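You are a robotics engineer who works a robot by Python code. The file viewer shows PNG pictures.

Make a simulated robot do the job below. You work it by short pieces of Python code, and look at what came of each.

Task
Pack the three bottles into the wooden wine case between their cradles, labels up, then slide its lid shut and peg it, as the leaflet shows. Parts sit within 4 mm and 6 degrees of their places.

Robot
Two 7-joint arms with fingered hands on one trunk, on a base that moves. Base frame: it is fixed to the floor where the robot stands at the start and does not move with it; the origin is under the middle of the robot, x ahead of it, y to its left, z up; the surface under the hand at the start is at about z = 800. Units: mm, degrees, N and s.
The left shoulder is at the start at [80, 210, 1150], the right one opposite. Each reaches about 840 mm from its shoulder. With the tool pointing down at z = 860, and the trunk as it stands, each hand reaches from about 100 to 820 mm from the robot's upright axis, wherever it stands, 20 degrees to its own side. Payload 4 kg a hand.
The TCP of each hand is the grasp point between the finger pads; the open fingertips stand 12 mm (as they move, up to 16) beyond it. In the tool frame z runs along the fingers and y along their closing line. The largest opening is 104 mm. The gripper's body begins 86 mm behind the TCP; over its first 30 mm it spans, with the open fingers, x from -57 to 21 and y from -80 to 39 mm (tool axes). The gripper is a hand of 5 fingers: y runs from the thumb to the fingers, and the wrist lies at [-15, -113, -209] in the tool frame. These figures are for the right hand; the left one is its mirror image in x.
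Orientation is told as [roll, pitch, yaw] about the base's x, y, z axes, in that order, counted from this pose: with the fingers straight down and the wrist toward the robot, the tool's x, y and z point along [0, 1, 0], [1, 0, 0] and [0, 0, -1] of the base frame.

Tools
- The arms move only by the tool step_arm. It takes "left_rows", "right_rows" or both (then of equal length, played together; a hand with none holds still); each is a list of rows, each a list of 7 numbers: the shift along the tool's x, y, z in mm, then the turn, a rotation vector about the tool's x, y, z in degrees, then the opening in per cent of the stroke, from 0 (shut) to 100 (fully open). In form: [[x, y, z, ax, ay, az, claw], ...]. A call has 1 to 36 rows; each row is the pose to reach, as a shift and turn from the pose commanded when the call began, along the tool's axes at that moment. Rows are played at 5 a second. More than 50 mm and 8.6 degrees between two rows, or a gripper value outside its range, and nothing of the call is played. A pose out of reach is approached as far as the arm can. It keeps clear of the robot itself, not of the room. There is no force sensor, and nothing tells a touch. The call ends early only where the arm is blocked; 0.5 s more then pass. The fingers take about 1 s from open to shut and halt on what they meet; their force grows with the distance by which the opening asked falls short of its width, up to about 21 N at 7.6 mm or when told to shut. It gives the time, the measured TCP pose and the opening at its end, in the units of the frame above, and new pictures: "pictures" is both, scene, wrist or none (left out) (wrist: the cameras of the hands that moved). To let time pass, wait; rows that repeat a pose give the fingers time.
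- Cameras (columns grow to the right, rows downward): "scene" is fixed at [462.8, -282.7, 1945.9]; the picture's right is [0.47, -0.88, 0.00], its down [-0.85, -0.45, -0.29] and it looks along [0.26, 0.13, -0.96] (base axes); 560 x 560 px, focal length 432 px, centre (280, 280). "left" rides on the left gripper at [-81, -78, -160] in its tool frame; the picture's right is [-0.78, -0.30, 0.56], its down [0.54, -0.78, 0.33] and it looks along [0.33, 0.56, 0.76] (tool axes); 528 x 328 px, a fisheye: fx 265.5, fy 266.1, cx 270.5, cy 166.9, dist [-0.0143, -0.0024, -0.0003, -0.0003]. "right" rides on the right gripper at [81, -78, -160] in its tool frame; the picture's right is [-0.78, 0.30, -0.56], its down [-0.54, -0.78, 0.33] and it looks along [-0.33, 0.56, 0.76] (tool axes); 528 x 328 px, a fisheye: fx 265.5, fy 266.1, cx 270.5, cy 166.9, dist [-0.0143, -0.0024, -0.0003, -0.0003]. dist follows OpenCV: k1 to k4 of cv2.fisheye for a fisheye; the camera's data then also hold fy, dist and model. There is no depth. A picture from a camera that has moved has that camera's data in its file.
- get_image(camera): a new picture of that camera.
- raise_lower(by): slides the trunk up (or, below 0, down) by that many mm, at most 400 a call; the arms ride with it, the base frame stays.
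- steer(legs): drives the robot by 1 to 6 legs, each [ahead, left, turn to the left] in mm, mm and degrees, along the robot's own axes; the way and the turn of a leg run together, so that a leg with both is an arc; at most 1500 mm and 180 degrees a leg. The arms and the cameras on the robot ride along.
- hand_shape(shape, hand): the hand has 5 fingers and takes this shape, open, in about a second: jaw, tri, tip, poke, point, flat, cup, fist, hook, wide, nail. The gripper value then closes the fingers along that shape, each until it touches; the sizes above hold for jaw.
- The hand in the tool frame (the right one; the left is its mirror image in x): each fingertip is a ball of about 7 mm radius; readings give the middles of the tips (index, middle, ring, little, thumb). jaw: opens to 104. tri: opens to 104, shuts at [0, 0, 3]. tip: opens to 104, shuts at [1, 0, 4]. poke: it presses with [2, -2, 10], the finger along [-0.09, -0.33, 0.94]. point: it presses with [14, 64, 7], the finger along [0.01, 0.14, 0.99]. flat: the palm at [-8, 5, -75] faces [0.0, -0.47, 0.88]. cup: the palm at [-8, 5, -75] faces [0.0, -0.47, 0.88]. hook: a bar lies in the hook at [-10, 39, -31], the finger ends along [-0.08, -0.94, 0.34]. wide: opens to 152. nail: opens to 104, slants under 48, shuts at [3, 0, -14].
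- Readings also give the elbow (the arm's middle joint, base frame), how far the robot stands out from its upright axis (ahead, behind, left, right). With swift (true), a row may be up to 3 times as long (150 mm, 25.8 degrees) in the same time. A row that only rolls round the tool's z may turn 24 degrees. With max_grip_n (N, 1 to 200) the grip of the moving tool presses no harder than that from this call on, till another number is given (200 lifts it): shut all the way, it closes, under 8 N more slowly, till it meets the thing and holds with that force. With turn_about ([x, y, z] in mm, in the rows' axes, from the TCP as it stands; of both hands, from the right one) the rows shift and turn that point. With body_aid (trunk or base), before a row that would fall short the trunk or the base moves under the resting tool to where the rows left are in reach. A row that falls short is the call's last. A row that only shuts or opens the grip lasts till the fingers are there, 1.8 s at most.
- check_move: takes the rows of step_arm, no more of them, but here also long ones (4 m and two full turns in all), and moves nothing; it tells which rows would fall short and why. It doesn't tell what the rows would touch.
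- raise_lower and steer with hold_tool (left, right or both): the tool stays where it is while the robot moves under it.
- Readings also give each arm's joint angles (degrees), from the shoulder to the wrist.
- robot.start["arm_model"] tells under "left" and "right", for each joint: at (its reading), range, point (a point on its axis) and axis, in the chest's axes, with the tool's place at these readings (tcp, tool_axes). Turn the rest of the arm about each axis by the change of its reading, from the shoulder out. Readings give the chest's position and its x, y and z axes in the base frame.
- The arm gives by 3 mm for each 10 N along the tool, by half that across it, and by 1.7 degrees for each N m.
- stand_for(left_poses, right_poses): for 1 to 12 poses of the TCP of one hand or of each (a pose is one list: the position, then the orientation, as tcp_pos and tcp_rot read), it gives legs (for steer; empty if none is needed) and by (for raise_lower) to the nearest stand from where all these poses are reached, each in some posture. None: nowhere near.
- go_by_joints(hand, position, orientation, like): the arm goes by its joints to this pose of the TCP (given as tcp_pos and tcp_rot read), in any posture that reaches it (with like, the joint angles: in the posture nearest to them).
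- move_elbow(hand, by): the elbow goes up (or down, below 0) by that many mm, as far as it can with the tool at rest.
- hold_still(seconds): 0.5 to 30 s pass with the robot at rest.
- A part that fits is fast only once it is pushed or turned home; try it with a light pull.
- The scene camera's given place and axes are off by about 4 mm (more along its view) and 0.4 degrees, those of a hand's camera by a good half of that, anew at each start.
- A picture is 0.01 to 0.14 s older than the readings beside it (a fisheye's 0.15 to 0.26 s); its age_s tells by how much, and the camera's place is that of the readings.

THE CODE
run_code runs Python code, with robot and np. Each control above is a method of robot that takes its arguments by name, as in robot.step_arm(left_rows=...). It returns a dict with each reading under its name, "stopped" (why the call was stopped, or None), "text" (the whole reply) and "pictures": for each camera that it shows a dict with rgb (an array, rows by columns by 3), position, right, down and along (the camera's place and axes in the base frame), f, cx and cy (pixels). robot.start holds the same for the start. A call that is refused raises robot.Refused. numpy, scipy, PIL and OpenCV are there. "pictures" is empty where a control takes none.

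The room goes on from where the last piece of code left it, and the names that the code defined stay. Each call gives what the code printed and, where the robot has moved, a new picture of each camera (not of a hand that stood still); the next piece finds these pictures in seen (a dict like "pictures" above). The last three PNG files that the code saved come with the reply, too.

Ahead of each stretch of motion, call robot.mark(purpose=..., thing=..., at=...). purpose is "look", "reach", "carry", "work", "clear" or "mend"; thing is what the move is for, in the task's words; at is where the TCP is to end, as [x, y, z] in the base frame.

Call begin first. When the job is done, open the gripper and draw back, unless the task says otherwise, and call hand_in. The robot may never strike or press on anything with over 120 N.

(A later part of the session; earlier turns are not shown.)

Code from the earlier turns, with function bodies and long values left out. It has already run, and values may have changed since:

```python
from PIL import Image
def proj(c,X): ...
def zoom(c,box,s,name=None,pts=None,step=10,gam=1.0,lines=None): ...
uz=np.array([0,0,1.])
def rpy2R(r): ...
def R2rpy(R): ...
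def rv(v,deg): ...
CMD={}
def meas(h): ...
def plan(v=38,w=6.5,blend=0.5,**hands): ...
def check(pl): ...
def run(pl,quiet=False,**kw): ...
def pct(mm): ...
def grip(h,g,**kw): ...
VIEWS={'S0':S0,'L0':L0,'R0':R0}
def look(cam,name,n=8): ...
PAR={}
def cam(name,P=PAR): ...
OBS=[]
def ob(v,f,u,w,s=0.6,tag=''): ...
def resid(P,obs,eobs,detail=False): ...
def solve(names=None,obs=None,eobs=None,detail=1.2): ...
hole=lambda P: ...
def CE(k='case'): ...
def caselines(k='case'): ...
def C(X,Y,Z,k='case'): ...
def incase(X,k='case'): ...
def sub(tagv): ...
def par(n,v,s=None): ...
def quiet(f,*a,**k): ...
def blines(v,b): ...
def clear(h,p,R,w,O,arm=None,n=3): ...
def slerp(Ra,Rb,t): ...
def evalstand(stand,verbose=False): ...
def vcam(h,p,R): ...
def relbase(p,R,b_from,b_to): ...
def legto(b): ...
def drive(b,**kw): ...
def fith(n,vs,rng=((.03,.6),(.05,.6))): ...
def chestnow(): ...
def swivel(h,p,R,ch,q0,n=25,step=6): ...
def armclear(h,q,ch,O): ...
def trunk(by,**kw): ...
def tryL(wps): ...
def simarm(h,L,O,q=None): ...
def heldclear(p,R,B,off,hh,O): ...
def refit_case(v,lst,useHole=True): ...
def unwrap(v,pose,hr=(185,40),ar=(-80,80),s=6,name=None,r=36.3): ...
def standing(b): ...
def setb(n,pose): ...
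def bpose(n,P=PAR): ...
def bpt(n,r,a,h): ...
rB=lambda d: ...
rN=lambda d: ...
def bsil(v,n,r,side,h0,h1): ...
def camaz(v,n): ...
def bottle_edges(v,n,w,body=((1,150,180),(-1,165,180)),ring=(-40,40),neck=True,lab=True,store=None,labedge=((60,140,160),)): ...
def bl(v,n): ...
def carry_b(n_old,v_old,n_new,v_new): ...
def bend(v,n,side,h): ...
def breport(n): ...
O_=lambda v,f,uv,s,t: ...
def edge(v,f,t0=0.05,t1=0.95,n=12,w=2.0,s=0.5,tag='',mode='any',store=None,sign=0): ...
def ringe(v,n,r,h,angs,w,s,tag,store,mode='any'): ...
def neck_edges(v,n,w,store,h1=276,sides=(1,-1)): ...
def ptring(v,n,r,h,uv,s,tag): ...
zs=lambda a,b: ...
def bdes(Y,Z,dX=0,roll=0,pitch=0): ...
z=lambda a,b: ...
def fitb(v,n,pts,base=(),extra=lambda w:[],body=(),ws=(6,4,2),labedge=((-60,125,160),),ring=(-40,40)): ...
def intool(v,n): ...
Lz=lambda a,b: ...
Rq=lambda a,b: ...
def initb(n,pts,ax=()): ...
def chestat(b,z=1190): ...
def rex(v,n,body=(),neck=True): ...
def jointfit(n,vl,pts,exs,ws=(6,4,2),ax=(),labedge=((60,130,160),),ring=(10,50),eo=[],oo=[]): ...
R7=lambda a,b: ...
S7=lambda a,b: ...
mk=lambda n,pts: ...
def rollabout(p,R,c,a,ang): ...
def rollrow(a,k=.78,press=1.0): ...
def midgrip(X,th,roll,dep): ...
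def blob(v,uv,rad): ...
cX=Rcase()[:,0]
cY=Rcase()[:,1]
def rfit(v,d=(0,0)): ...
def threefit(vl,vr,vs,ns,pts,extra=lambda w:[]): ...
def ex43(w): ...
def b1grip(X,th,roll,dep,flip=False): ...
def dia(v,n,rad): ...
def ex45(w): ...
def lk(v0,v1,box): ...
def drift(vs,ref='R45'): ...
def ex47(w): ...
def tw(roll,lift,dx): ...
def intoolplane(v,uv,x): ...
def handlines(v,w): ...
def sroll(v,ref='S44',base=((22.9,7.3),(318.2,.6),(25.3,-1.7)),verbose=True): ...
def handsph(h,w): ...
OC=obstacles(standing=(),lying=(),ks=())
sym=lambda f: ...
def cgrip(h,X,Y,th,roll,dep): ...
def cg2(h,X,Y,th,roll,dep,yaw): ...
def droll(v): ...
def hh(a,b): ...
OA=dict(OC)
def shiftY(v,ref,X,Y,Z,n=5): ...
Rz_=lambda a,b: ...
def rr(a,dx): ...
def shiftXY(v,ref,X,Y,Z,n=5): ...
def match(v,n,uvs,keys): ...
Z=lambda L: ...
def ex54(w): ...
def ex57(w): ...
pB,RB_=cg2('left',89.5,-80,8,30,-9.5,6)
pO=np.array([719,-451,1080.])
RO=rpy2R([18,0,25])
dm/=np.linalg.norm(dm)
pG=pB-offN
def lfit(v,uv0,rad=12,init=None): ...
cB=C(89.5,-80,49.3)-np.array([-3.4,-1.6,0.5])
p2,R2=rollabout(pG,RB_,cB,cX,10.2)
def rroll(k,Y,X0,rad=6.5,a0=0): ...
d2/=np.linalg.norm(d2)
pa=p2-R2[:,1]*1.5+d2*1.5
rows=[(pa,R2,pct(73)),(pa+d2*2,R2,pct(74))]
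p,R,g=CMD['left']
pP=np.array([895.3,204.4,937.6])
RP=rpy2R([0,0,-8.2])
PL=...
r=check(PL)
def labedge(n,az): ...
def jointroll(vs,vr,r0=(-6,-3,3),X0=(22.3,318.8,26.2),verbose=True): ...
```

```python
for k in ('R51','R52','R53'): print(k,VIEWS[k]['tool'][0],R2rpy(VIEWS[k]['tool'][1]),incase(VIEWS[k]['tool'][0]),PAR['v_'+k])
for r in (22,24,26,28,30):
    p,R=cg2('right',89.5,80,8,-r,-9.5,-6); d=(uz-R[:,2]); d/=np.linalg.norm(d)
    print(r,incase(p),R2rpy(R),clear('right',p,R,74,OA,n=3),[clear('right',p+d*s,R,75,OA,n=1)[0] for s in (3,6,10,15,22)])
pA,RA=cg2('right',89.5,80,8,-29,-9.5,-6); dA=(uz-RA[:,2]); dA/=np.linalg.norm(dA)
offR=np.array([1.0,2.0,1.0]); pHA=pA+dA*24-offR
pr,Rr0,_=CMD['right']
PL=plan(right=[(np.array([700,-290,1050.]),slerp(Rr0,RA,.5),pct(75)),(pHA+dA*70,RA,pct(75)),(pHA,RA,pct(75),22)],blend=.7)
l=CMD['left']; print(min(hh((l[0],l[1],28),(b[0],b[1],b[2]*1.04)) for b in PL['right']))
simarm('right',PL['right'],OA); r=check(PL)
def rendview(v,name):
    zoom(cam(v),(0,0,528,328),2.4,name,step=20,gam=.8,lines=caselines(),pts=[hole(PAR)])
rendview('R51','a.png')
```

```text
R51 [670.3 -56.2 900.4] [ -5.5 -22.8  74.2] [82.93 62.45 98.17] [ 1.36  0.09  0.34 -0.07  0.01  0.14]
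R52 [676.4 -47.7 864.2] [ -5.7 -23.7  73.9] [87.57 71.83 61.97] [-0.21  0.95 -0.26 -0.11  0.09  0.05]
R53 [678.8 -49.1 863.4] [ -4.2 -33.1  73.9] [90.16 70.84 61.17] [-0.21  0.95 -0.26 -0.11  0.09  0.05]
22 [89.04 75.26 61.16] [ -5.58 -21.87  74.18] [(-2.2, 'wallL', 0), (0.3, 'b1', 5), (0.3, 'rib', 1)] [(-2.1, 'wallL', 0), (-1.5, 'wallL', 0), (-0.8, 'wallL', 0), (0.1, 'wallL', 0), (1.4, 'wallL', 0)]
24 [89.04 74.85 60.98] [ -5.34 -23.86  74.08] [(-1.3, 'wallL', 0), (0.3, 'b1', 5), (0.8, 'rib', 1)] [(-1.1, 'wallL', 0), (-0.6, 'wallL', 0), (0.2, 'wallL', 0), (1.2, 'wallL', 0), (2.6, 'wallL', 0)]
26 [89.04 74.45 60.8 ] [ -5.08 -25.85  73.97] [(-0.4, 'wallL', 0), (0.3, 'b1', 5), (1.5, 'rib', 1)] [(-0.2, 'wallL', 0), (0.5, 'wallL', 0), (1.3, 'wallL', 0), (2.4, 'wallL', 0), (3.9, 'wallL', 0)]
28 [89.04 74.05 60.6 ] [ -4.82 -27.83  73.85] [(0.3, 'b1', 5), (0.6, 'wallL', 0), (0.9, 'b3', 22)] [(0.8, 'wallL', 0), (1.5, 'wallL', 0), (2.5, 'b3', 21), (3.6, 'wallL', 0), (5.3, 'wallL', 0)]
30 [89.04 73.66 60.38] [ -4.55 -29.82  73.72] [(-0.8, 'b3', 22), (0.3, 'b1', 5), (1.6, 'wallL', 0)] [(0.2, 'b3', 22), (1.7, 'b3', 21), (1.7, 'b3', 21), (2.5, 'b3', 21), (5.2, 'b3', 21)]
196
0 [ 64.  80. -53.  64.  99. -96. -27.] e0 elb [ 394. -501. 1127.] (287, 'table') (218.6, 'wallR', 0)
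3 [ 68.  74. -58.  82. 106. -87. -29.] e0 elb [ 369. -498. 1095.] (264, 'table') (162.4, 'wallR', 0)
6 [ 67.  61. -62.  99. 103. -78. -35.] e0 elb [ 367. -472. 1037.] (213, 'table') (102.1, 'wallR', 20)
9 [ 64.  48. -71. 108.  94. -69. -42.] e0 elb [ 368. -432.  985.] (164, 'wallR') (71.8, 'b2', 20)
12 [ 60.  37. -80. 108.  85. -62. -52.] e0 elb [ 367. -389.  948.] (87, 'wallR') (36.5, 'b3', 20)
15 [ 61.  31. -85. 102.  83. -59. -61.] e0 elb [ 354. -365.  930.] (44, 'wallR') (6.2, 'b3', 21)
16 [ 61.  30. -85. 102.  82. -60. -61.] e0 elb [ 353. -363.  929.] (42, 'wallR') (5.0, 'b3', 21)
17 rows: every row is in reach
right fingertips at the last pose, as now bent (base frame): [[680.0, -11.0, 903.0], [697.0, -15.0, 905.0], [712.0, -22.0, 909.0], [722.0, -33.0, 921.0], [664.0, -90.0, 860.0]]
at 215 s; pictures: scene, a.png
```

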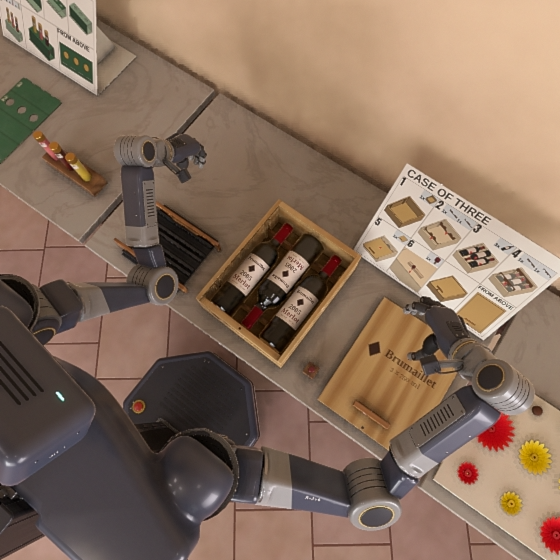

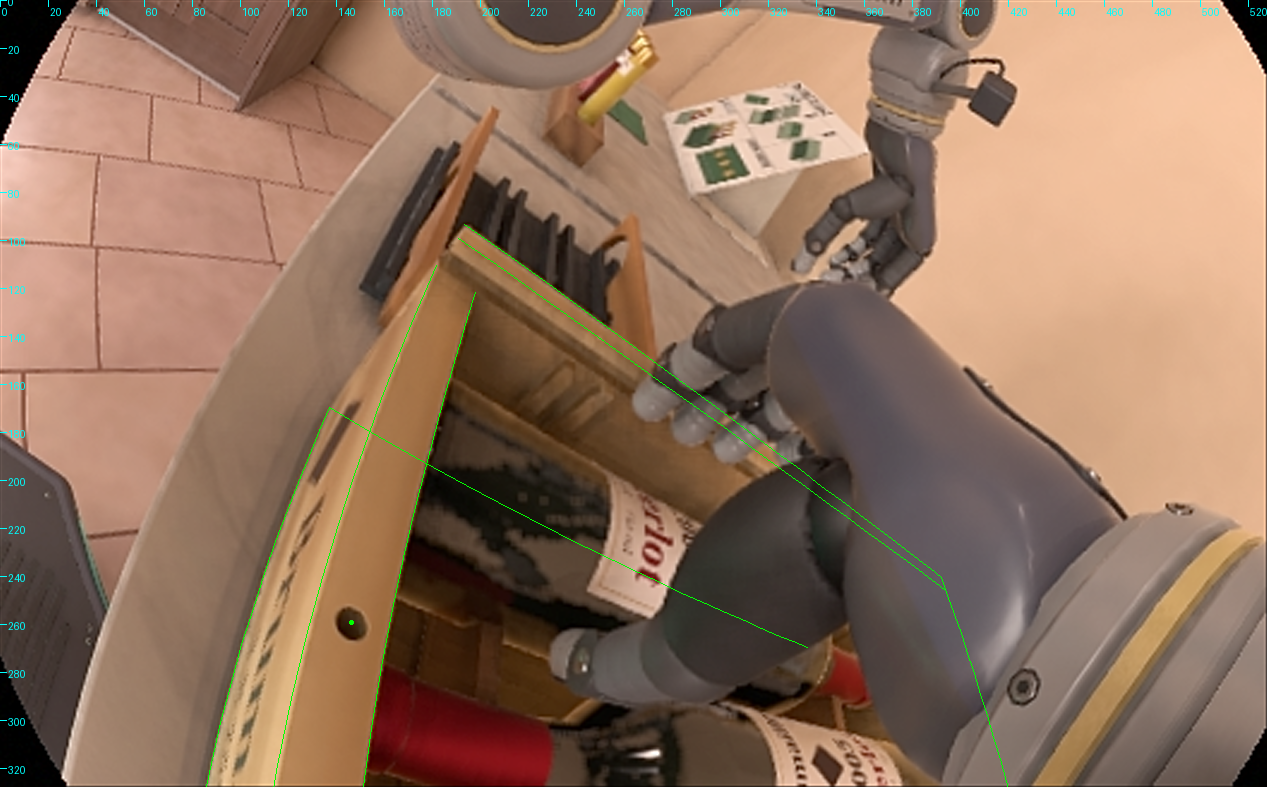

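```python
robot.mark(purpose='mend',thing='first bottle (label up)',at=list(map(float,pHA)))
run(PL)
look('right','R66'); look('scene','S66',4); droll('S66')
def hfit(v,h,uv0=None,rad=12,t=(.05,.6),tb=(.03,.5)):
    OBS[:]=[o for o in OBS if o[0]!=v]; par('v_'+v,np.zeros(6))
    uv0=proj(cam(v),hole(PAR)) if uv0 is None else uv0
    uv=blob(v,blob(v,uv0,rad),rad*.9); ob(v,hole,*uv,.5,'hole'); quiet(solve,['v_'+v],*sub([v]))
    EE=CE()
    for w in (3,1.5):
        e=[]
        edge(v,EE['inF'],*t,mode='lum',tag='inF',w=w,store=e)
        edge(v,EE['botF'],*tb,mode='sat',tag='botF',w=w,store=e)
        quiet(solve,['v_'+v],sub([v])[0],e,detail=False)
    off=meas(h)[0]+PAR['v_'+v][:3]-CMD[h][0]; print(v,PAR['v_'+v],'true-cmd',off,'true',incase(meas(h)[0]+PAR['v_'+v][:3])); return off
o66=hfit('R66','right'); print(incase(pA+dA*24))
zoom(cam('R66'),(60,60,340,328),4,'a.png',step=20,gam=.8,lines=caselines()+bl('R66','qb1')+bl('R66','q44'),pts=[hole(PAR)]);
```

```text
t 219.0 stopped None base [272.7, 7.0, -8.7] chest [273.8, 1.4, 1188.3]
right [674.2 -51.4 886.9] [-4.4, -28.9, 73.8] w 74.0 | meas-cmd [-0.35  1.99  1.95] [0.14 0.22 0.15] 
   q [54.9, 18.9, -69.7, 102.7, 74.1, -71.0, -63.0] elbow [341.2, -304.1, 903.0]
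S66 | X 16.8 roll  -4.9 (39/48) | X 318.7 roll  -3.7 (33/149) | X 26.2 roll   2.9 (32/142)
R66 [-1.37  1.2  -0.15 -0.04  0.03  0.02] true-cmd [-1.72  3.18  1.8 ] true [84.45 68.78 84.52]
[87.33 68.06 83.72]
at 219 s; pictures: scene, right, a.png
```

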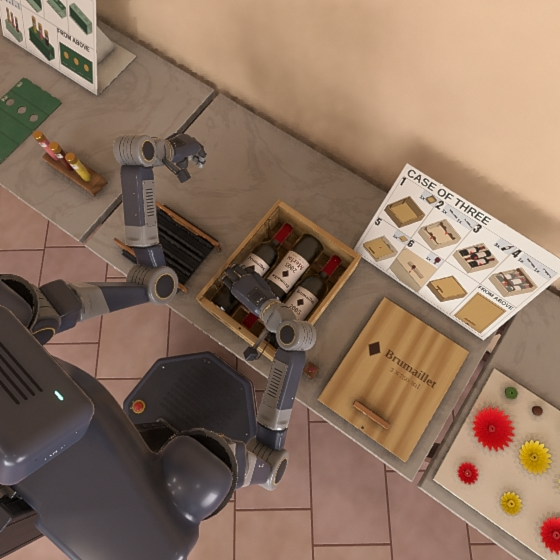

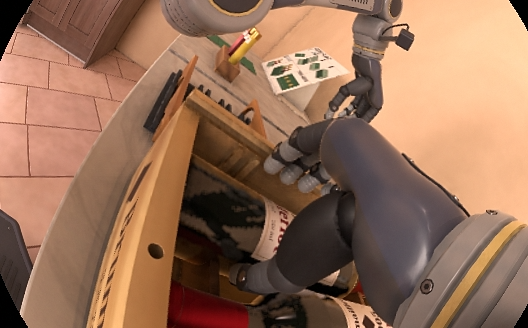

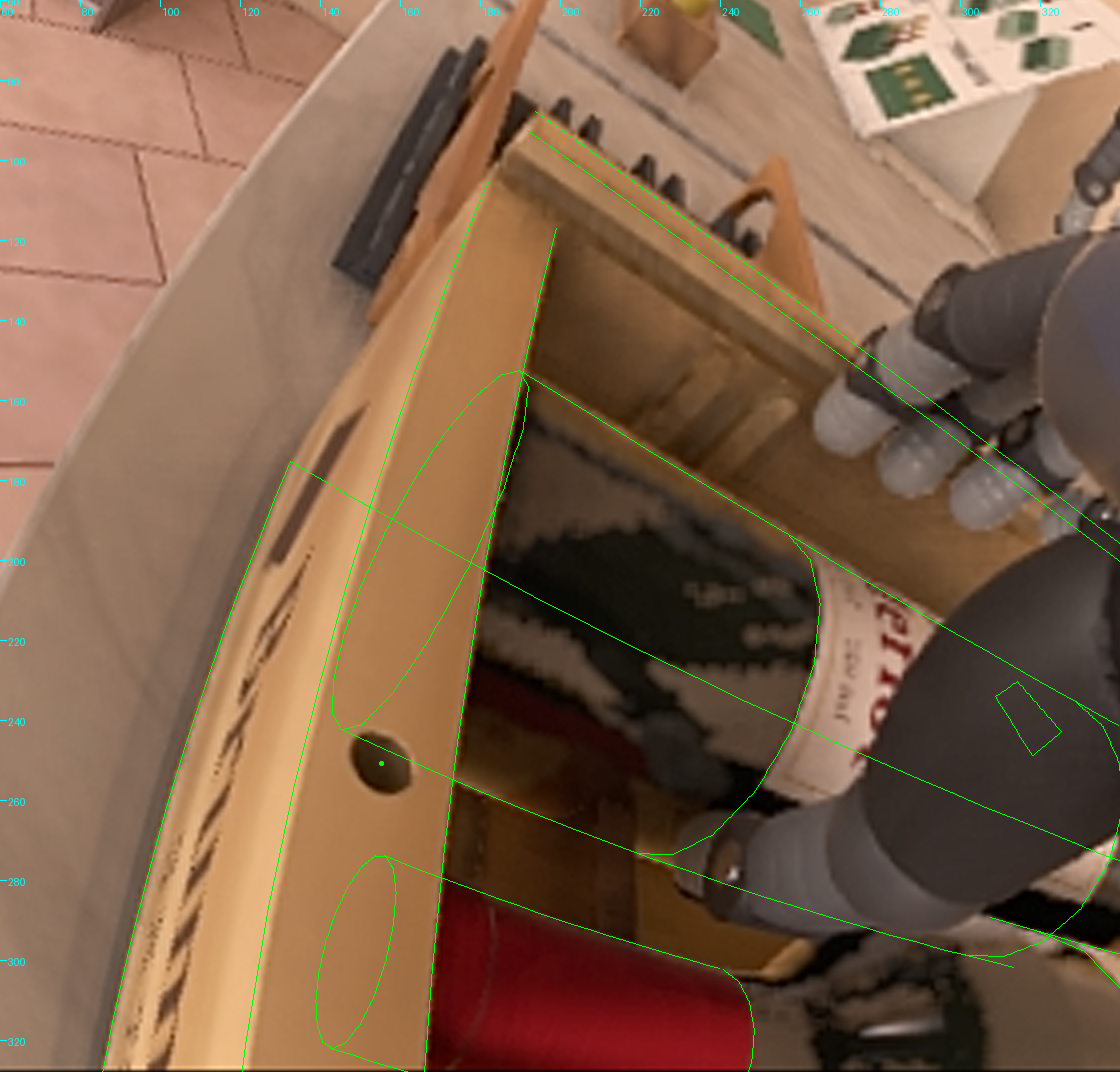

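```python
oA=np.array([-1.5,3.4,1.5]); pGA=pA-oA
run(plan(right=[(pGA+dA*17,RA,pct(75),10),(pGA,RA,pct(75),9)],blend=.4))
look('right','R67',4); look('scene','S67',6); hfit('R67','right',rad=14); print(incase(pA))
def txt(v): print(v,'b1 text shift',shiftXY(v,'S65',174,68,84,4),shiftXY(v,'S65',172,80,85.6,3),'b1 neck',shiftXY(v,'S65',285,80,60,7),'b3',shiftXY(v,'S65',191,0,85.6,6),'b2',shiftXY(v,'S65',153,-80,85.6,6))
txt('S66'); txt('S67')
cA=C(89.5,79.6,48.8)-oA
grip('right',0,max_grip_n=14,quiet=True)
run(plan(right=[rollabout(pGA,RA,cA,cX,a)+(0,) for a in (-2.7,-5.5)],w=2,blend=.3))
look('scene','S68',6); txt('S68')
ims=[zoom(cam(k),(230,235,290,295),8) for k in ('S65','S67','S68')]
W=Image.new('RGB',(1440,480))
for i,im in enumerate(ims): W.paste(im,(480*i,0))
W.save('a.png')
```

```text
t 220.5 stopped None base [272.7, 7.0, -8.7] chest [273.8, 1.5, 1188.1]
right [680.  -48.4 862.2] [-4.4, -28.8, 73.8] w 74.4 | meas-cmd [0.31 0.95 0.98] [0.04 0.25 0.15] 
   q [55.3, 17.7, -71.4, 98.9, 74.1, -68.9, -67.2] elbow [339.6, -299.1, 901.1]
R67 [-0.28  0.04 -0.42  0.01  0.03  0.03] true-cmd [0.03 0.99 0.55] true [90.95 71.72 59.54]
[89.04 73.85 60.49]
S66 b1 text shift (array([-0.1, -0.4]), 0.99) (array([-0. ,  1.1]), 0.99) b1 neck (array([-0.6, -0. ]), 0.97) b3 (array([-0.1,  0. ]), 1.0) b2 (array([0. , 0.1]), 1.0)
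S67 b1 text shift (array([-0.5, -2.3]), 0.96) (array([-0.1,  1.9]), 0.96) b1 neck (array([-0.7,  0.1]), 0.95) b3 (array([ 0.1, -0.5]), 1.0) b2 (array([-0. ,  0.4]), 0.99)
t 222.6 stopped None base [272.7, 7.0, -8.7] chest [273.8, 1.1, 1188.2]
right [679.6 -47.7 864.7] [-5.3, -23.6, 74.4] w 61.5 | meas-cmd [-0.27  0.51  2.98] [0.25 0.02 0.33] 
   q [51.7, 21.2, -71.7, 101.0, 69.4, -68.6, -60.7] elbow [352.1, -313.8, 906.1]
S68 b1 text shift (array([-0.3, -0. ]), 0.98) (array([-0.2,  2. ]), 0.97) b1 neck (array([-0.9,  0.1]), 0.94) b3 (array([ 0.1, -0.6]), 1.0) b2 (array([-0. ,  0.7]), 0.99)
at 223 s; pictures: scene, right, a.png
```

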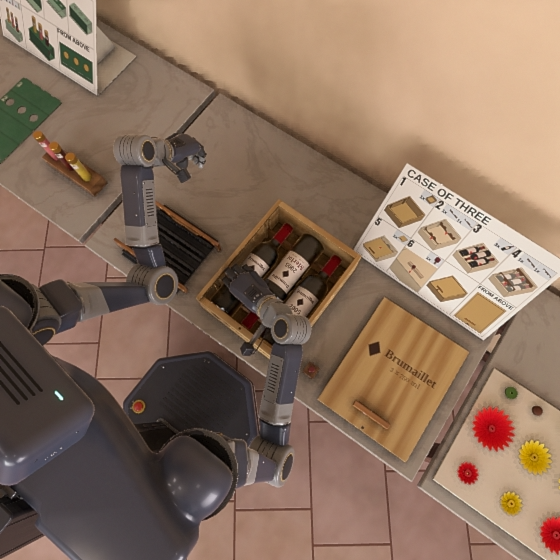

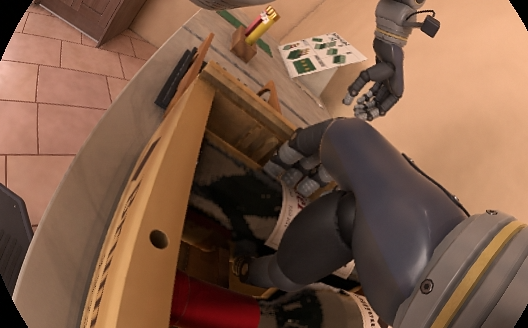

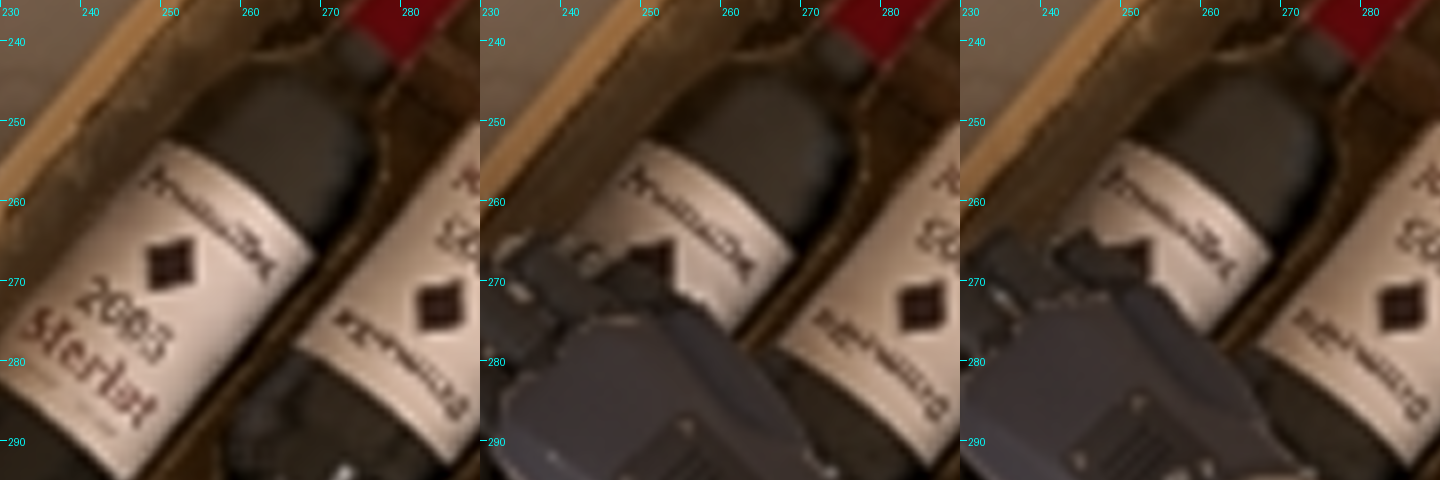

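```python
look('right','R68',4); hfit('R68','right',rad=14)
ims=[zoom(cam(k),(235,190,315,270),6,gam=.7,pts=[bpt('qb1',rB,a,64.5)(PAR) for a in (-60,60,50,70)]) for k in ('R66','R67','R68')]
W=Image.new('RGB',(1440,480))
for i,im in enumerate(ims): W.paste(im,(480*i,0))
W.save('a.png')
for k in ('R66','R67','R68'): print([proj(cam(k),bpt('qb1',rB,a,64.5)(PAR)) for a in (50,60,70)])
```

```text
R68 [-0.25  0.64  0.01  0.01  0.07 -0.02] true-cmd [-0.52  1.16  2.98] true [90.37 72.95 62.47]
[array([254.37, 249.45]), array([249.68, 256.69]), array([244.54, 262.92])]
[array([273.41, 233.94]), array([268.13, 242.16]), array([262.24, 249.34])]
[array([269.75, 236.96]), array([264.14, 244.63]), array([258.08, 251.12])]
at 223 s; pictures: a.png
```

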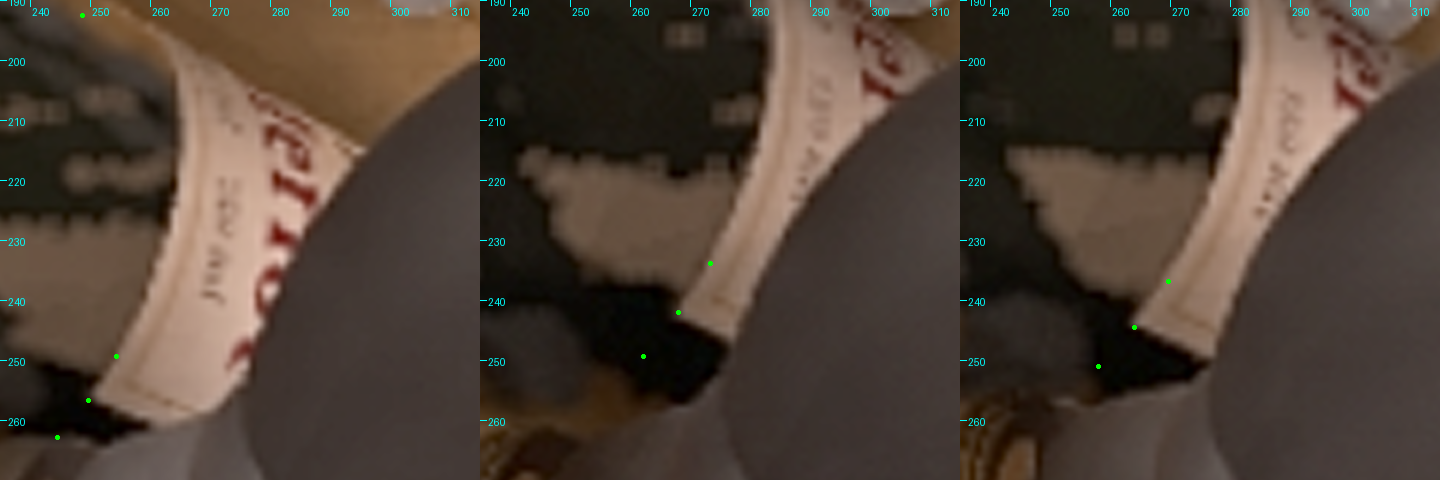

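```python
p3,R3=rollabout(pGA,RA,cA,cX,-9.7)
print(clear('right',p3+[-.5,1.2,2.5],R3,65,OC,n=3))
run(plan(right=[(p3,R3,0)],w=2,blend=.3),max_grip_n=16)
look('right','R69',4); hfit('R69','right',rad=14); look('scene','S69',6); txt('S69')
ims=[zoom(cam(k),(235,190,315,270),6,gam=.7,pts=[bpt('qb1',rB,a,64.5)(PAR) for a in (60,55,50,70)]) for k in ('R68','R69')]+[zoom(cam('S69'),(230,235,290,295),8)]
W=Image.new('RGB',(1440,480))
for i,im in enumerate(ims): W.paste(im,(480*i,0))
W.save('a.png')
```

```text
[(2.5, 'wallL', 1), (2.8, 'rib', 1), (7.0, 'crF', 21)]
t 223.6 stopped None base [272.7, 6.9, -8.7] chest [273.3, 2.1, 1189.1]
right [680.4 -48.4 866.2] [-6.0, -20.6, 74.3] w 60.4 | meas-cmd [ 0.38 -1.08  4.18] [ 1.33 -0.47 -0.02] 
   q [49.3, 23.4, -71.7, 102.3, 66.3, -68.6, -56.3] elbow [366.6, -324.7, 910.3]
R69 [ 0.48  0.1  -0.28  0.   -0.    0.03] true-cmd [ 0.86 -0.98  3.9 ] true [92.09 71.97 63.69]
S69 b1 text shift (array([-0.2,  0.1]), 0.98) (array([-0.2,  2.1]), 0.97) b1 neck (array([-1.5,  0.1]), 0.92) b3 (array([ 0.1, -0.5]), 0.99) b2 (array([-0.1,  0.8]), 0.99)
at 224 s; pictures: scene, right, a.png
```

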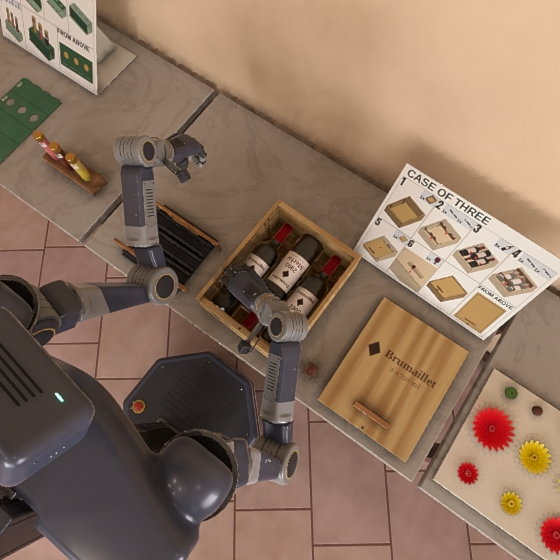

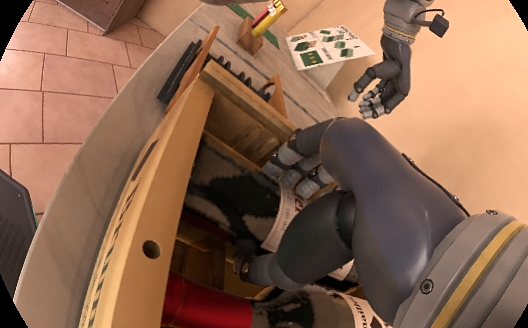

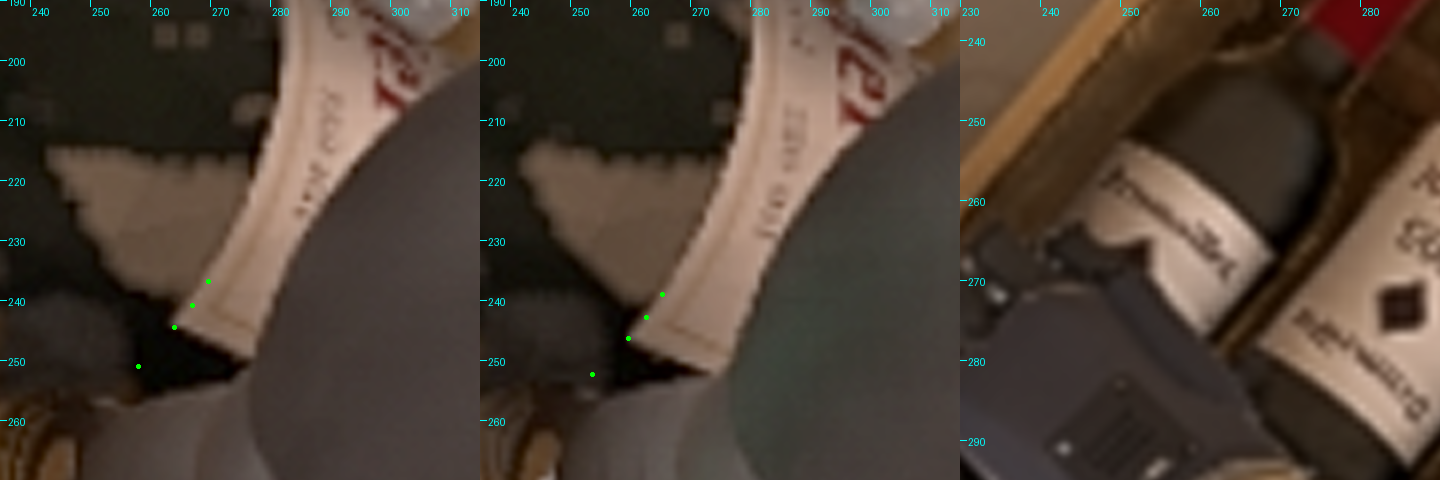

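```python
oU=np.array([-0.3,1.3,0.7])
def pb1(r,dep,Y=79.3,Z=48.6,X=89.3):
    p,R=cg2('right',X,Y,8,-r,dep,-6); return p+[0,0,Z-49.3],R
for r,dep in ((21,-13),(26,-13),(30,-12),(30,-8.5),(31,-8.5),(24,-9.5)):
    p,R=pb1(r,dep); print(r,dep,incase(p),clear('right',p,R,74,OA,n=4))
pm=meas('right')[0]+PAR['v_R69'][:3]; Rm=meas('right')[1]
w1=(pm-oU-Rm[:,1]*1.0+[0,0,.7],Rm,pct(73))
run({'right':[w1,w1]},quiet=True)
wp=[pb1(25,-13),pb1(30.5,-12),pb1(30.5,-8.5)]
run(plan(right=[(p-oU,R,pct(74),6) for p,R in wp],w=3,blend=.3))
look('right','R70',4); hfit('R70','right',rad=14); print(incase(wp[-1][0])); look('scene','S70',6); txt('S70')
def cornerview(ks,sv):
    ims=[zoom(cam(k),(235,190,315,270),6,gam=.7,pts=[bpt('qb1',rB,a,64.5)(PAR) for a in (60,55,50,70)]) for k in ks]+[zoom(cam(sv),(230,235,290,295),8)]
    W=Image.new('RGB',(480*len(ims),480))
    for i,im in enumerate(ims): W.paste(im,(480*i,0))
    W.save('a.png')
cornerview(('R69','R70'),'S70')
```

```text
21 -13 [88.84 73.51 63.8 ] [(-0.6, 'wallL', 0), (0.3, 'b1', 5), (0.5, 'rib', 1), (3.2, 'b3', 21)]
26 -13 [88.84 72.21 63.24] [(0.3, 'b1', 5), (1.4, 'b3', 21), (1.8, 'wallL', 0), (2.3, 'crF', 21)]
30 -12 [88.84 71.71 61.85] [(-1.4, 'b3', 22), (0.0, 'b1', 5), (1.8, 'crF', 21), (3.5, 'wallL', 0)]
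30 -8.5 [88.84 73.46 58.82] [(-1.9, 'b3', 22), (-0.9, 'b1', 5), (1.8, 'crF', 21), (1.8, 'wallL', 0)]
31 -8.5 [88.84 73.28 58.71] [(-2.6, 'b3', 22), (-0.9, 'b1', 5), (1.8, 'crF', 21), (2.3, 'wallL', 0)]
24 -9.5 [88.84 74.15 60.28] [(-0.6, 'b1', 5), (-0.6, 'wallL', 0), (0.9, 'rib', 1), (2.0, 'crF', 21)]
t 226.1 stopped None base [272.7, 7.0, -8.7] chest [274.5, 3.1, 1188.1]
right [678.3 -47.8 861.7] [-4.0, -30.6, 73.4] w 75.7 | meas-cmd [ 0.09 -0.11  1.4 ] [ 0.39  0.31 -0.05] 
   q [56.5, 15.6, -70.8, 98.3, 75.0, -69.5, -69.5] elbow [334.5, -292.9, 898.0]
R70 [-1.32  1.   -1.12 -0.1  -0.05  0.13] true-cmd [-1.23  0.89  0.28] true [87.99 72.81 58.35]
[88.84 73.37 58.76]
S70 b1 text shift (array([-0.6, -2.1]), 0.92) (array([-0.2,  1.8]), 0.97) b1 neck (array([-1.1,  0.2]), 0.92) b3 (array([ 0.1, -0.8]), 0.99) b2 (array([-0.1,  1.1]), 0.98)
at 226 s; pictures: scene, right, a.png
```

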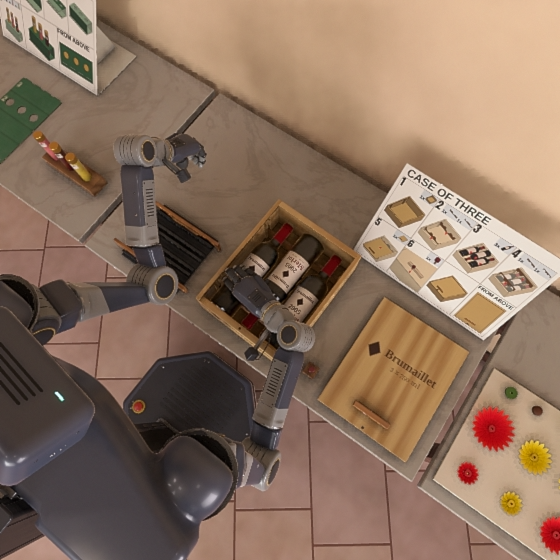

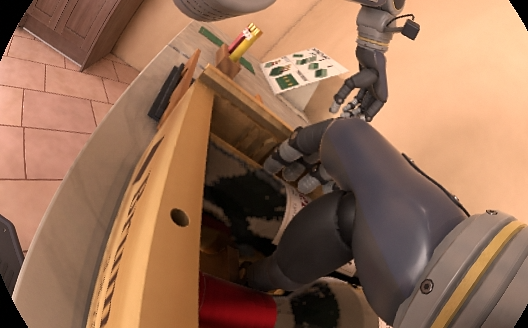

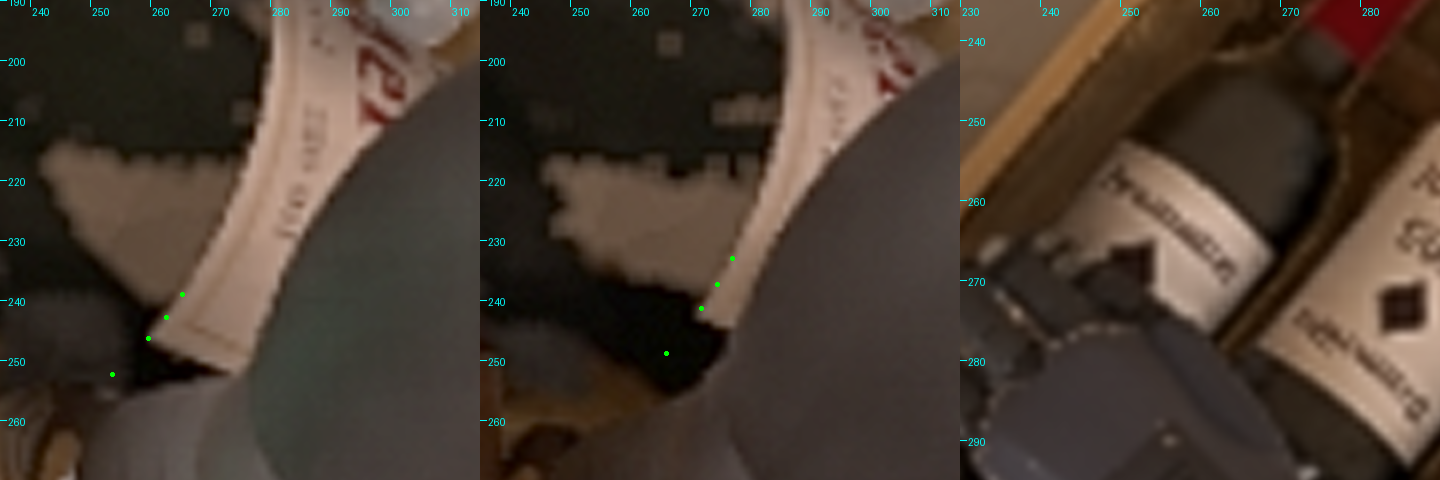

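```python
p0,R0,_=CMD['right']; p0=p0+cY*.6+cX*.5
c0=C(89.3,79.5,48.6)-oU
run({'right':[(p0,R0,0)]},max_grip_n=21)
run(plan(right=[rollabout(p0,R0,c0,cX,a)+(0,) for a in (-3.5,-7)],w=2,blend=.3))
look('right','R71',4); hfit('R71','right',rad=14); look('scene','S71',6); txt('S71')
cornerview(('R70','R71'),'S71')
```

```text
t 227.0 stopped None base [272.7, 7.0, -8.7] chest [274.7, 3.4, 1189.1]
right [678.2 -45.6 860.3] [-4.2, -30.4, 73.7] w 66.9 | meas-cmd [-0.6   1.58  0.  ] [0.15 0.21 0.15] 
   q [56.0, 15.9, -70.9, 98.2, 74.9, -69.3, -69.4] elbow [334.3, -291.7, 897.7]
t 228.3 stopped None base [272.7, 6.9, -8.7] chest [273.9, 1.4, 1189.7]
right [679.5 -45.7 861.8] [-5.5, -24.2, 74.5] w 64.6 | meas-cmd [0.49 0.22 0.9 ] [ 0.78 -0.32  0.35] 
   q [52.3, 20.5, -72.3, 100.7, 69.5, -68.1, -61.7] elbow [350.9, -310.2, 906.6]
R71 [-1.04  0.4  -0.74  0.   -0.01  0.  ] true-cmd [-0.55  0.62  0.17] true [89.2  74.53 58.83]
S71 b1 text shift (array([0.8, 2.3]), 0.97) (array([0.5, 2.3]), 0.95) b1 neck (array([-0.7,  0.3]), 0.95) b3 (array([ 0.2, -1.2]), 0.99) b2 (array([-0. ,  1.3]), 0.98)
at 228 s; pictures: scene, right, a.png
```

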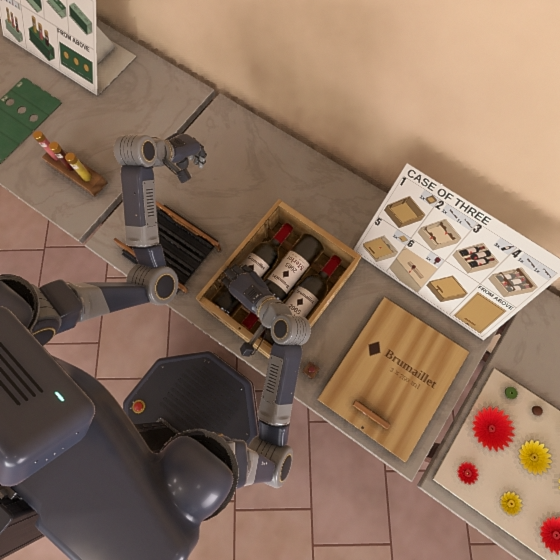

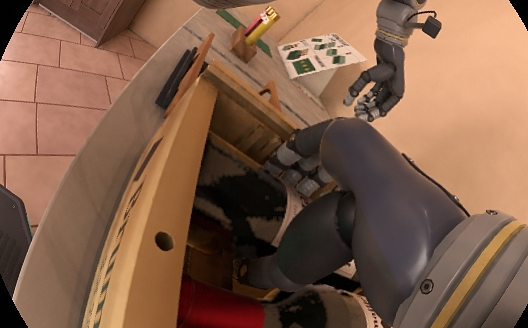

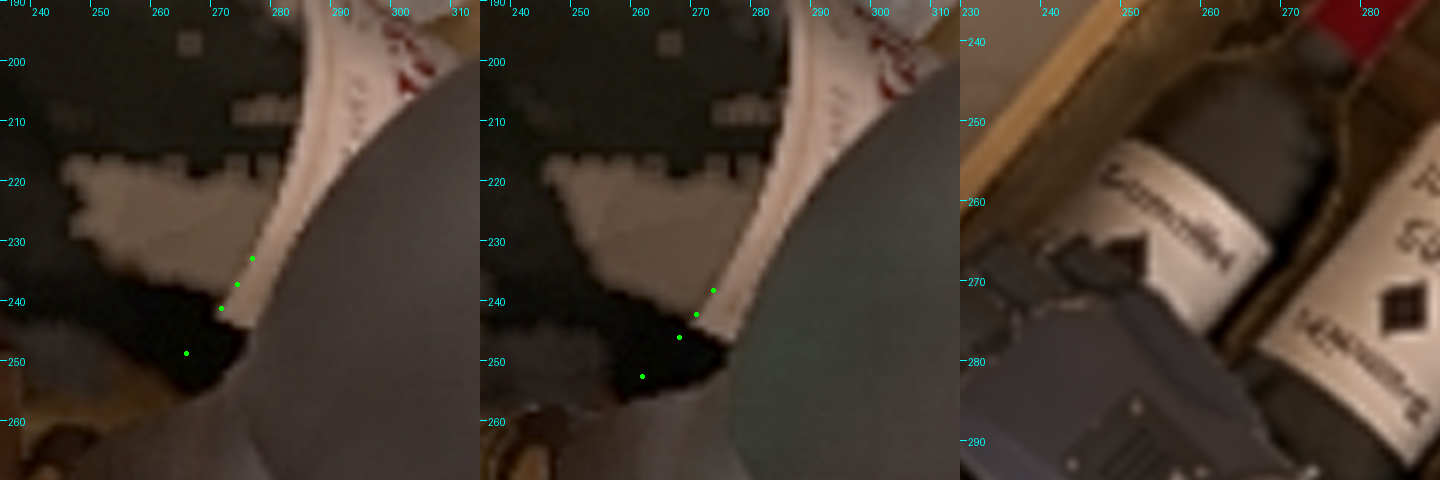

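```python
p2,R2,_=CMD['right']; d2=(uz-R2[:,2]); d2/=np.linalg.norm(d2)
robot.mark(purpose='clear',thing='first bottle',at=list(map(float,pO)))
pa=p2-R2[:,1]*1.3+d2*1.8
run({'right':[(pa,R2,pct(73)),(pa+d2*2,R2,pct(74))]},quiet=True)
PL=plan(right=[(pa+d2*12-cY*.7,R2,pct(75),7),(pa+d2*28-cY*1.5,R2,pct(75),12),(pa+d2*80-cY*8,R2,pct(75),25),(np.array([700,-290,1050.]),slerp(R2,RO,.5),pct(75)),(pO,RO,pct(75))],blend=.35)
r=check(PL); print([clear('right',p+oU,R,75,OA,n=1)[0] for p,R,g in PL['right'][:9]])
run(PL)
look('right','R72'); look('scene','S72',16); droll('S72'); txt('S72'); par('v_R72',np.zeros(6)); rfit('R72')
jointroll('S72','R72',r0=(-1,-3,3),verbose=False)
```

```text
18 rows: every row is in reach
right fingertips at the last pose, as now bent (base frame): [[755.0, -426.0, 1078.0], [761.0, -441.0, 1073.0], [771.0, -454.0, 1070.0], [775.0, -473.0, 1078.0], [678.0, -469.0, 1077.0]]
[(0.1, 'wallL', 0), (1.8, 'wallL', 0), (4.0, 'rib', 0), (8.6, 'wallL', 0), (25.3, 'wallL', 0), (41.0, 'b3', 20), (56.1, 'b3', 20), (63.8, 'b2', 20), (66.6, 'wallR', 20)]
t 233.7 stopped None base [272.7, 7.0, -8.7] chest [274.8, 1.1, 1188.8]
right [ 718.2 -451.3 1080.5] [18.1, 0.0, 25.1] w 76.0 | meas-cmd [-0.8 -0.3  0.5] [0.09 0.04 0.1 ] 
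   q [60.3, 76.9, -43.6, 63.5, 90.9, -102.2, -26.0] elbow [412.2, -489.2, 1108.1]
S72 | X 22.3 roll  -3.4 (36/168) | X 319.1 roll  -6.3 (39/171) | X 26.7 roll   5.2 (35/158)
S72 b1 text shift (array([0.5, 0.9]), 0.98) (array([0.6, 0.9]), 0.97) b1 neck (array([ 0.6, -0.1]), 0.9) b3 (array([ 0.2, -1.4]), 0.99) b2 (array([0. , 1.5]), 0.98)
R72 [-1.17 -0.69  0.98  0.14  0.06  0.08]
[np.float64(0.7), np.float64(0.8), np.float64(0.8)]
qb1 base [22.1  78.71 48.38] h120 [142.1   78.77  48.37] top [317.1   78.85  48.36] label roll -2.1
q44 base [319.    -0.57  49.06] h120 [199.    -0.59  48.5 ] top [24.   -0.61 47.68] label roll -5.3
qb2 base [ 26.19 -79.04  48.81] h120 [146.19 -79.8   48.19] top [321.18 -80.9   47.29] label roll 4.9
at 234 s; pictures: scene, right
```

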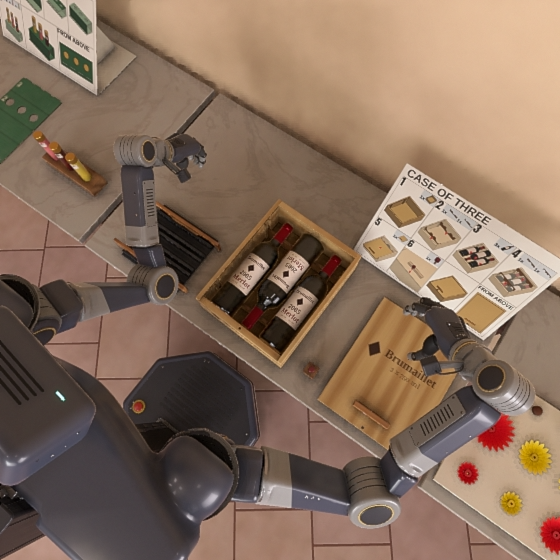

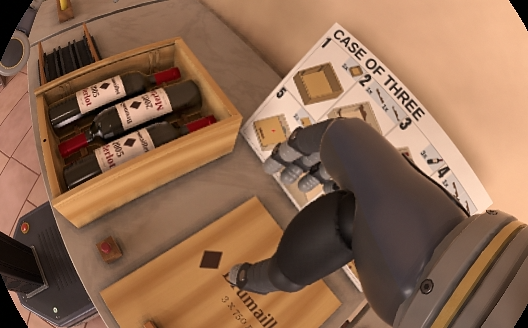

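```python
def pb2(r,dep,Y=-79.3,Z=48.6,X=89.3):
    p,R=cg2('left',X,Y,8,r,dep,6); return p+[0,0,Z-49.3],R
def pb3(r,dep=-10,Y=-0.6,Z=48.6,X=260):
    p,R=cgrip('right',X,Y,20,r,dep); return p+[0,0,Z-49.3],R
a=pb2(30,-8.7); b=pb3(-3)
print(hh(a+(75,),b+(78,)),hh(pb2(24,-8.7)+(75,),pb3(1.5)+(78,)))
dL=(uz-a[1][:,2]); dL/=np.linalg.norm(dL)
print(hh((a[0]+dL*24,a[1],75),(b[0]+uz*22,b[1],78)),hh((a[0]+dL*70,a[1],75),(b[0]+uz*22,b[1],78)),hh((a[0]+dL*70,a[1],75),(b[0]+uz*60,b[1],78)))
for r in (-3,1.5): print(clear('right',*pb3(r),78,OA,n=4))
# all cradle geometry: look at the helper sources for the next step
```

```text
22 18
22 -8 23
[(2.3, 'b3', 0), (5.3, 'crB', 20), (7.2, 'b2', 21), (11.1, 'b1', 1)]
[(2.4, 'b3', 0), (3.0, 'crB', 5), (8.3, 'b1', 1), (10.2, 'b2', 21)]
at 234 s; pictures: none, as the robot has not moved
```

```python
pB2,RB2=pb2(30,-8.7); offN=np.array([-3.2,-1.8,0.5]); pH=pB2+dL*24-offN
pl_,Rl0,gl=CMD['left']
PL=plan(left=[(np.array([850,130,985.]),slerp(Rl0,RB2,.3),pct(40)),(np.array([740,-30,1000.]),slerp(Rl0,RB2,.8),pct(65)),(pH+dL*55,RB2,pct(75)),(pH,RB2,pct(75),22)],blend=.7)
r=check(PL)
if 'every row' in r['text']:
    robot.mark(purpose='mend',thing='second bottle (label up)',at=list(map(float,pH)))
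    run(PL)
    look('left','L73'); look('scene','S73',8); droll('S73')
    o73=lfit('L73',proj(cam('L73'),hole(PAR))+[-5,6],13); print(incase(pB2+dL*24))
    zoom(cam('L73'),(230,60,470,328),4.5,'a.png',step=20,gam=.8,lines=caselines(),pts=[hole(PAR)]+[bpt('qb2',rB,a,64.5)(PAR) for a in (-50,-55,-60,-65)])
```

```text
21 rows: every row is in reach
left fingertips at the last pose, as now bent (base frame): [[650.0, -204.0, 891.0], [667.0, -204.0, 892.0], [684.0, -203.0, 897.0], [697.0, -198.0, 909.0], [658.0, -166.0, 870.0]]
t 238.4 stopped None base [272.7, 7.0, -8.7] chest [274.3, 1.9, 1189.3]
left [ 656.7 -184.3  885.2] [5.0, -29.8, -92.7] w 72.7 | meas-cmd [ 0.17 -1.13  1.3 ] [ 0.   -0.39 -0.04] 
   q [-57.5, 18.1, 41.4, 94.6, 47.5, -76.6, -68.2] elbow [402.9, 120.3, 900.5]
S73 | X 22.2 roll  -3.5 (32/142) | X 319.1 roll  -6.2 (34/152) | X 25.6 roll   5.8 (28/102)
L73 [-1.18 -0.15 -0.64  0.01 -0.04  0.01] true-cmd [-1.02 -1.29  0.67] true [ 89.19 -66.5   82.33]
[ 87.12 -67.36  82.16]
at 238 s; pictures: scene, left, a.png
```

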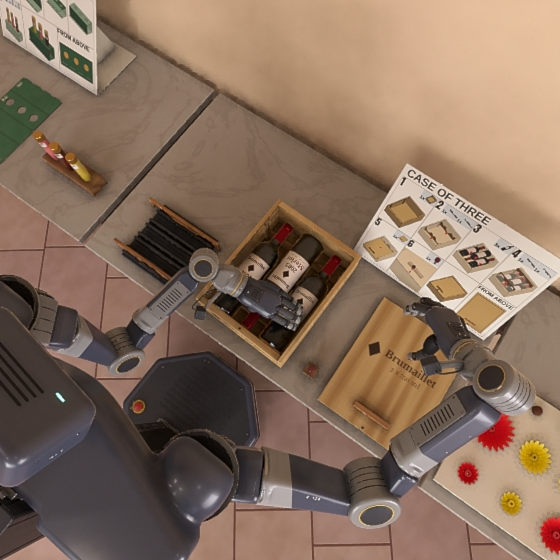

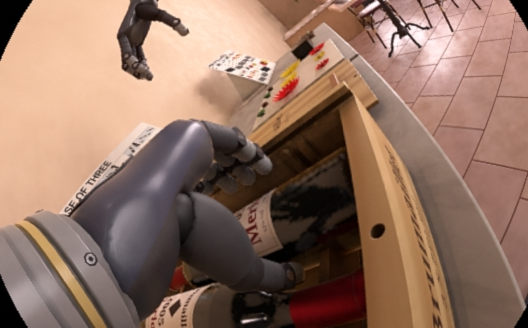

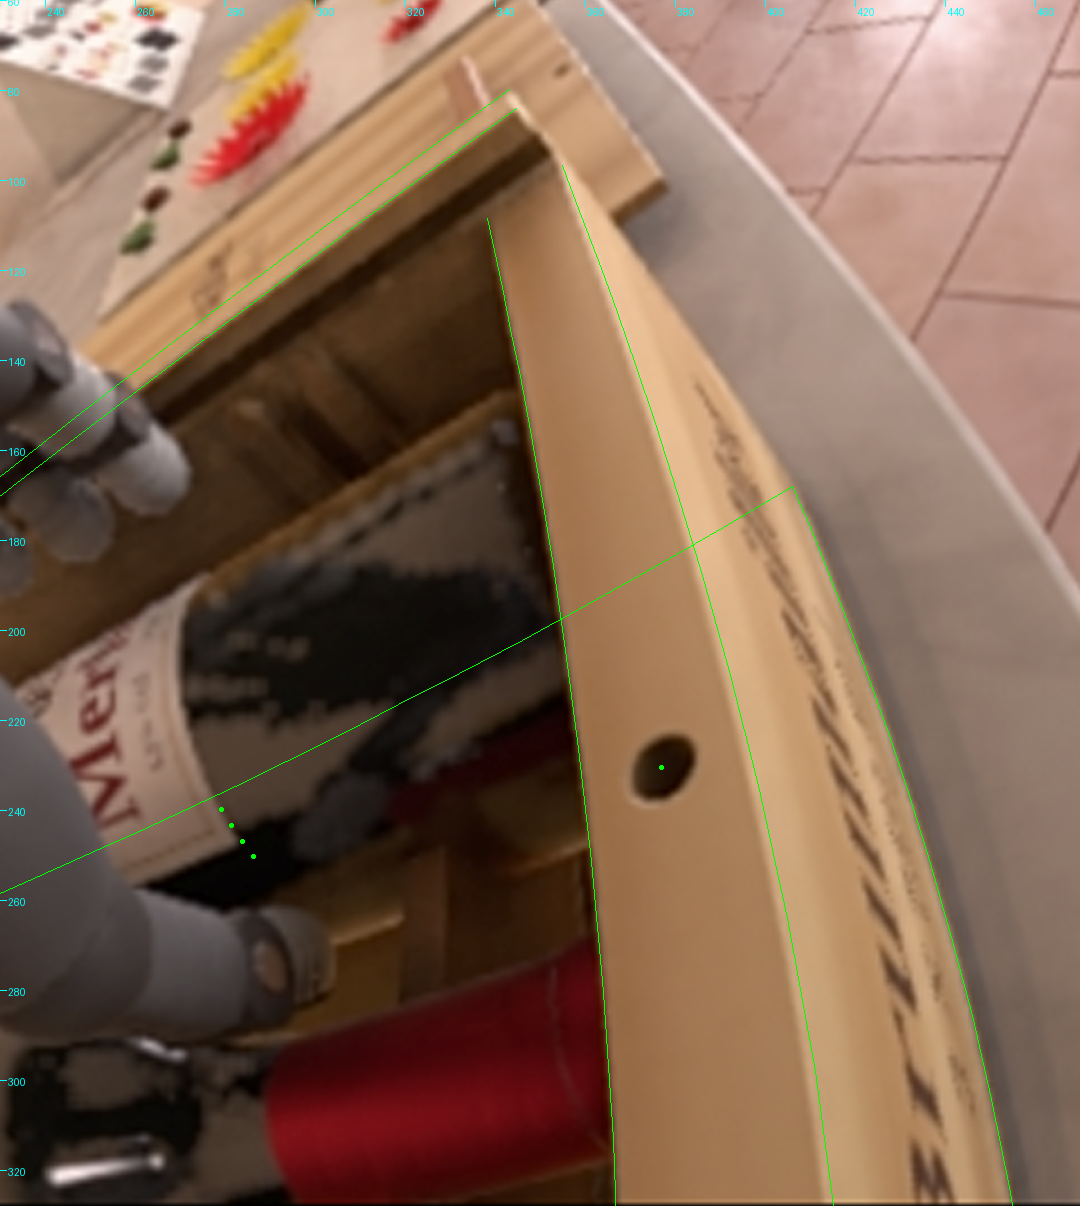

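```python
oN=np.array([-1.6,-1.5,0.6]); p0=pB2-oN; c0=C(89.3,-79.3,48.6)-oN
rows=plan(left=[(p0+dL*15,RB2,pct(75),10),(p0,RB2,pct(74),9)],blend=.3)['left']
rows+=[(p0,RB2,0)]*2+[rollabout(p0,RB2,c0,cX,a)+(0,) for a in (0.6,2.2,4.2,5.7,6.2,6.2)]
p2,R2=rollabout(p0,RB2,c0,cX,6.2); d2=(uz-R2[:,2]); d2/=np.linalg.norm(d2); pa=p2-R2[:,1]*1.2+d2*1.5
rows+=[(p2,R2,pct(72)),(pa,R2,pct(73)),(pa+d2*2,R2,pct(74)),(pa+d2*7+cY*.4,R2,pct(75)),(pa+d2*16+cY*1,R2,pct(75)),(pa+d2*24+cY*1.5,R2,pct(75)),(pa+d2*27+cY*1.7,R2,pct(75))]
run({'left':rows},max_grip_n=21)
look('left','L74'); look('right','R74'); look('scene','S74',8); droll('S74')
lfit('L74',proj(cam('L74'),hole(PAR))+[-3,3],13); par('v_R74',np.zeros(6)); rfit('R74'); print(rroll('R74',-80,153),'|',rroll('R74',0,191,6),' before:',rroll('R72',-80,153),'|',rroll('R72',0,191,6))
zoom(cam('L74'),(230,150,350,290),7,'a.png',step=20,gam=.8,pts=[hole(PAR)]+[bpt('qb2',rB,a,64.5)(PAR) for a in (-50,-55,-60,-65)]);
```

```text
t 243.7 stopped None base [272.7, 7.0, -8.7] chest [273.9, 0.8, 1189.5]
left [ 654.8 -182.4  888.9] [5.2, -23.7, -93.0] w 77.0 | meas-cmd [ 0.08 -0.25  0.31] [-0.03  0.15 -0.26] 
   q [-58.1, 21.1, 40.1, 96.4, 39.1, -81.0, -64.0] elbow [407.8, 108.3, 904.3]
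S74 | X 22.2 roll  -4.2 (31/141) | X 319.1 roll  -6.0 (34/152) | X 25.4 roll   2.5 (27/115)
L74 [-3.52 -0.08 -1.28  0.01 -0.08 -0.01] true-cmd [-3.44 -0.33 -0.97] true [ 84.69 -65.24  85.38]
R74 [-1.38 -0.6   0.95  0.07  0.03  0.17]
X 152.8 roll 0.5 | X 190.2 roll -7.2  before: X 153.2 roll 3.2 | X 190.5 roll -7.2
at 244 s; pictures: scene, left, a.png
```

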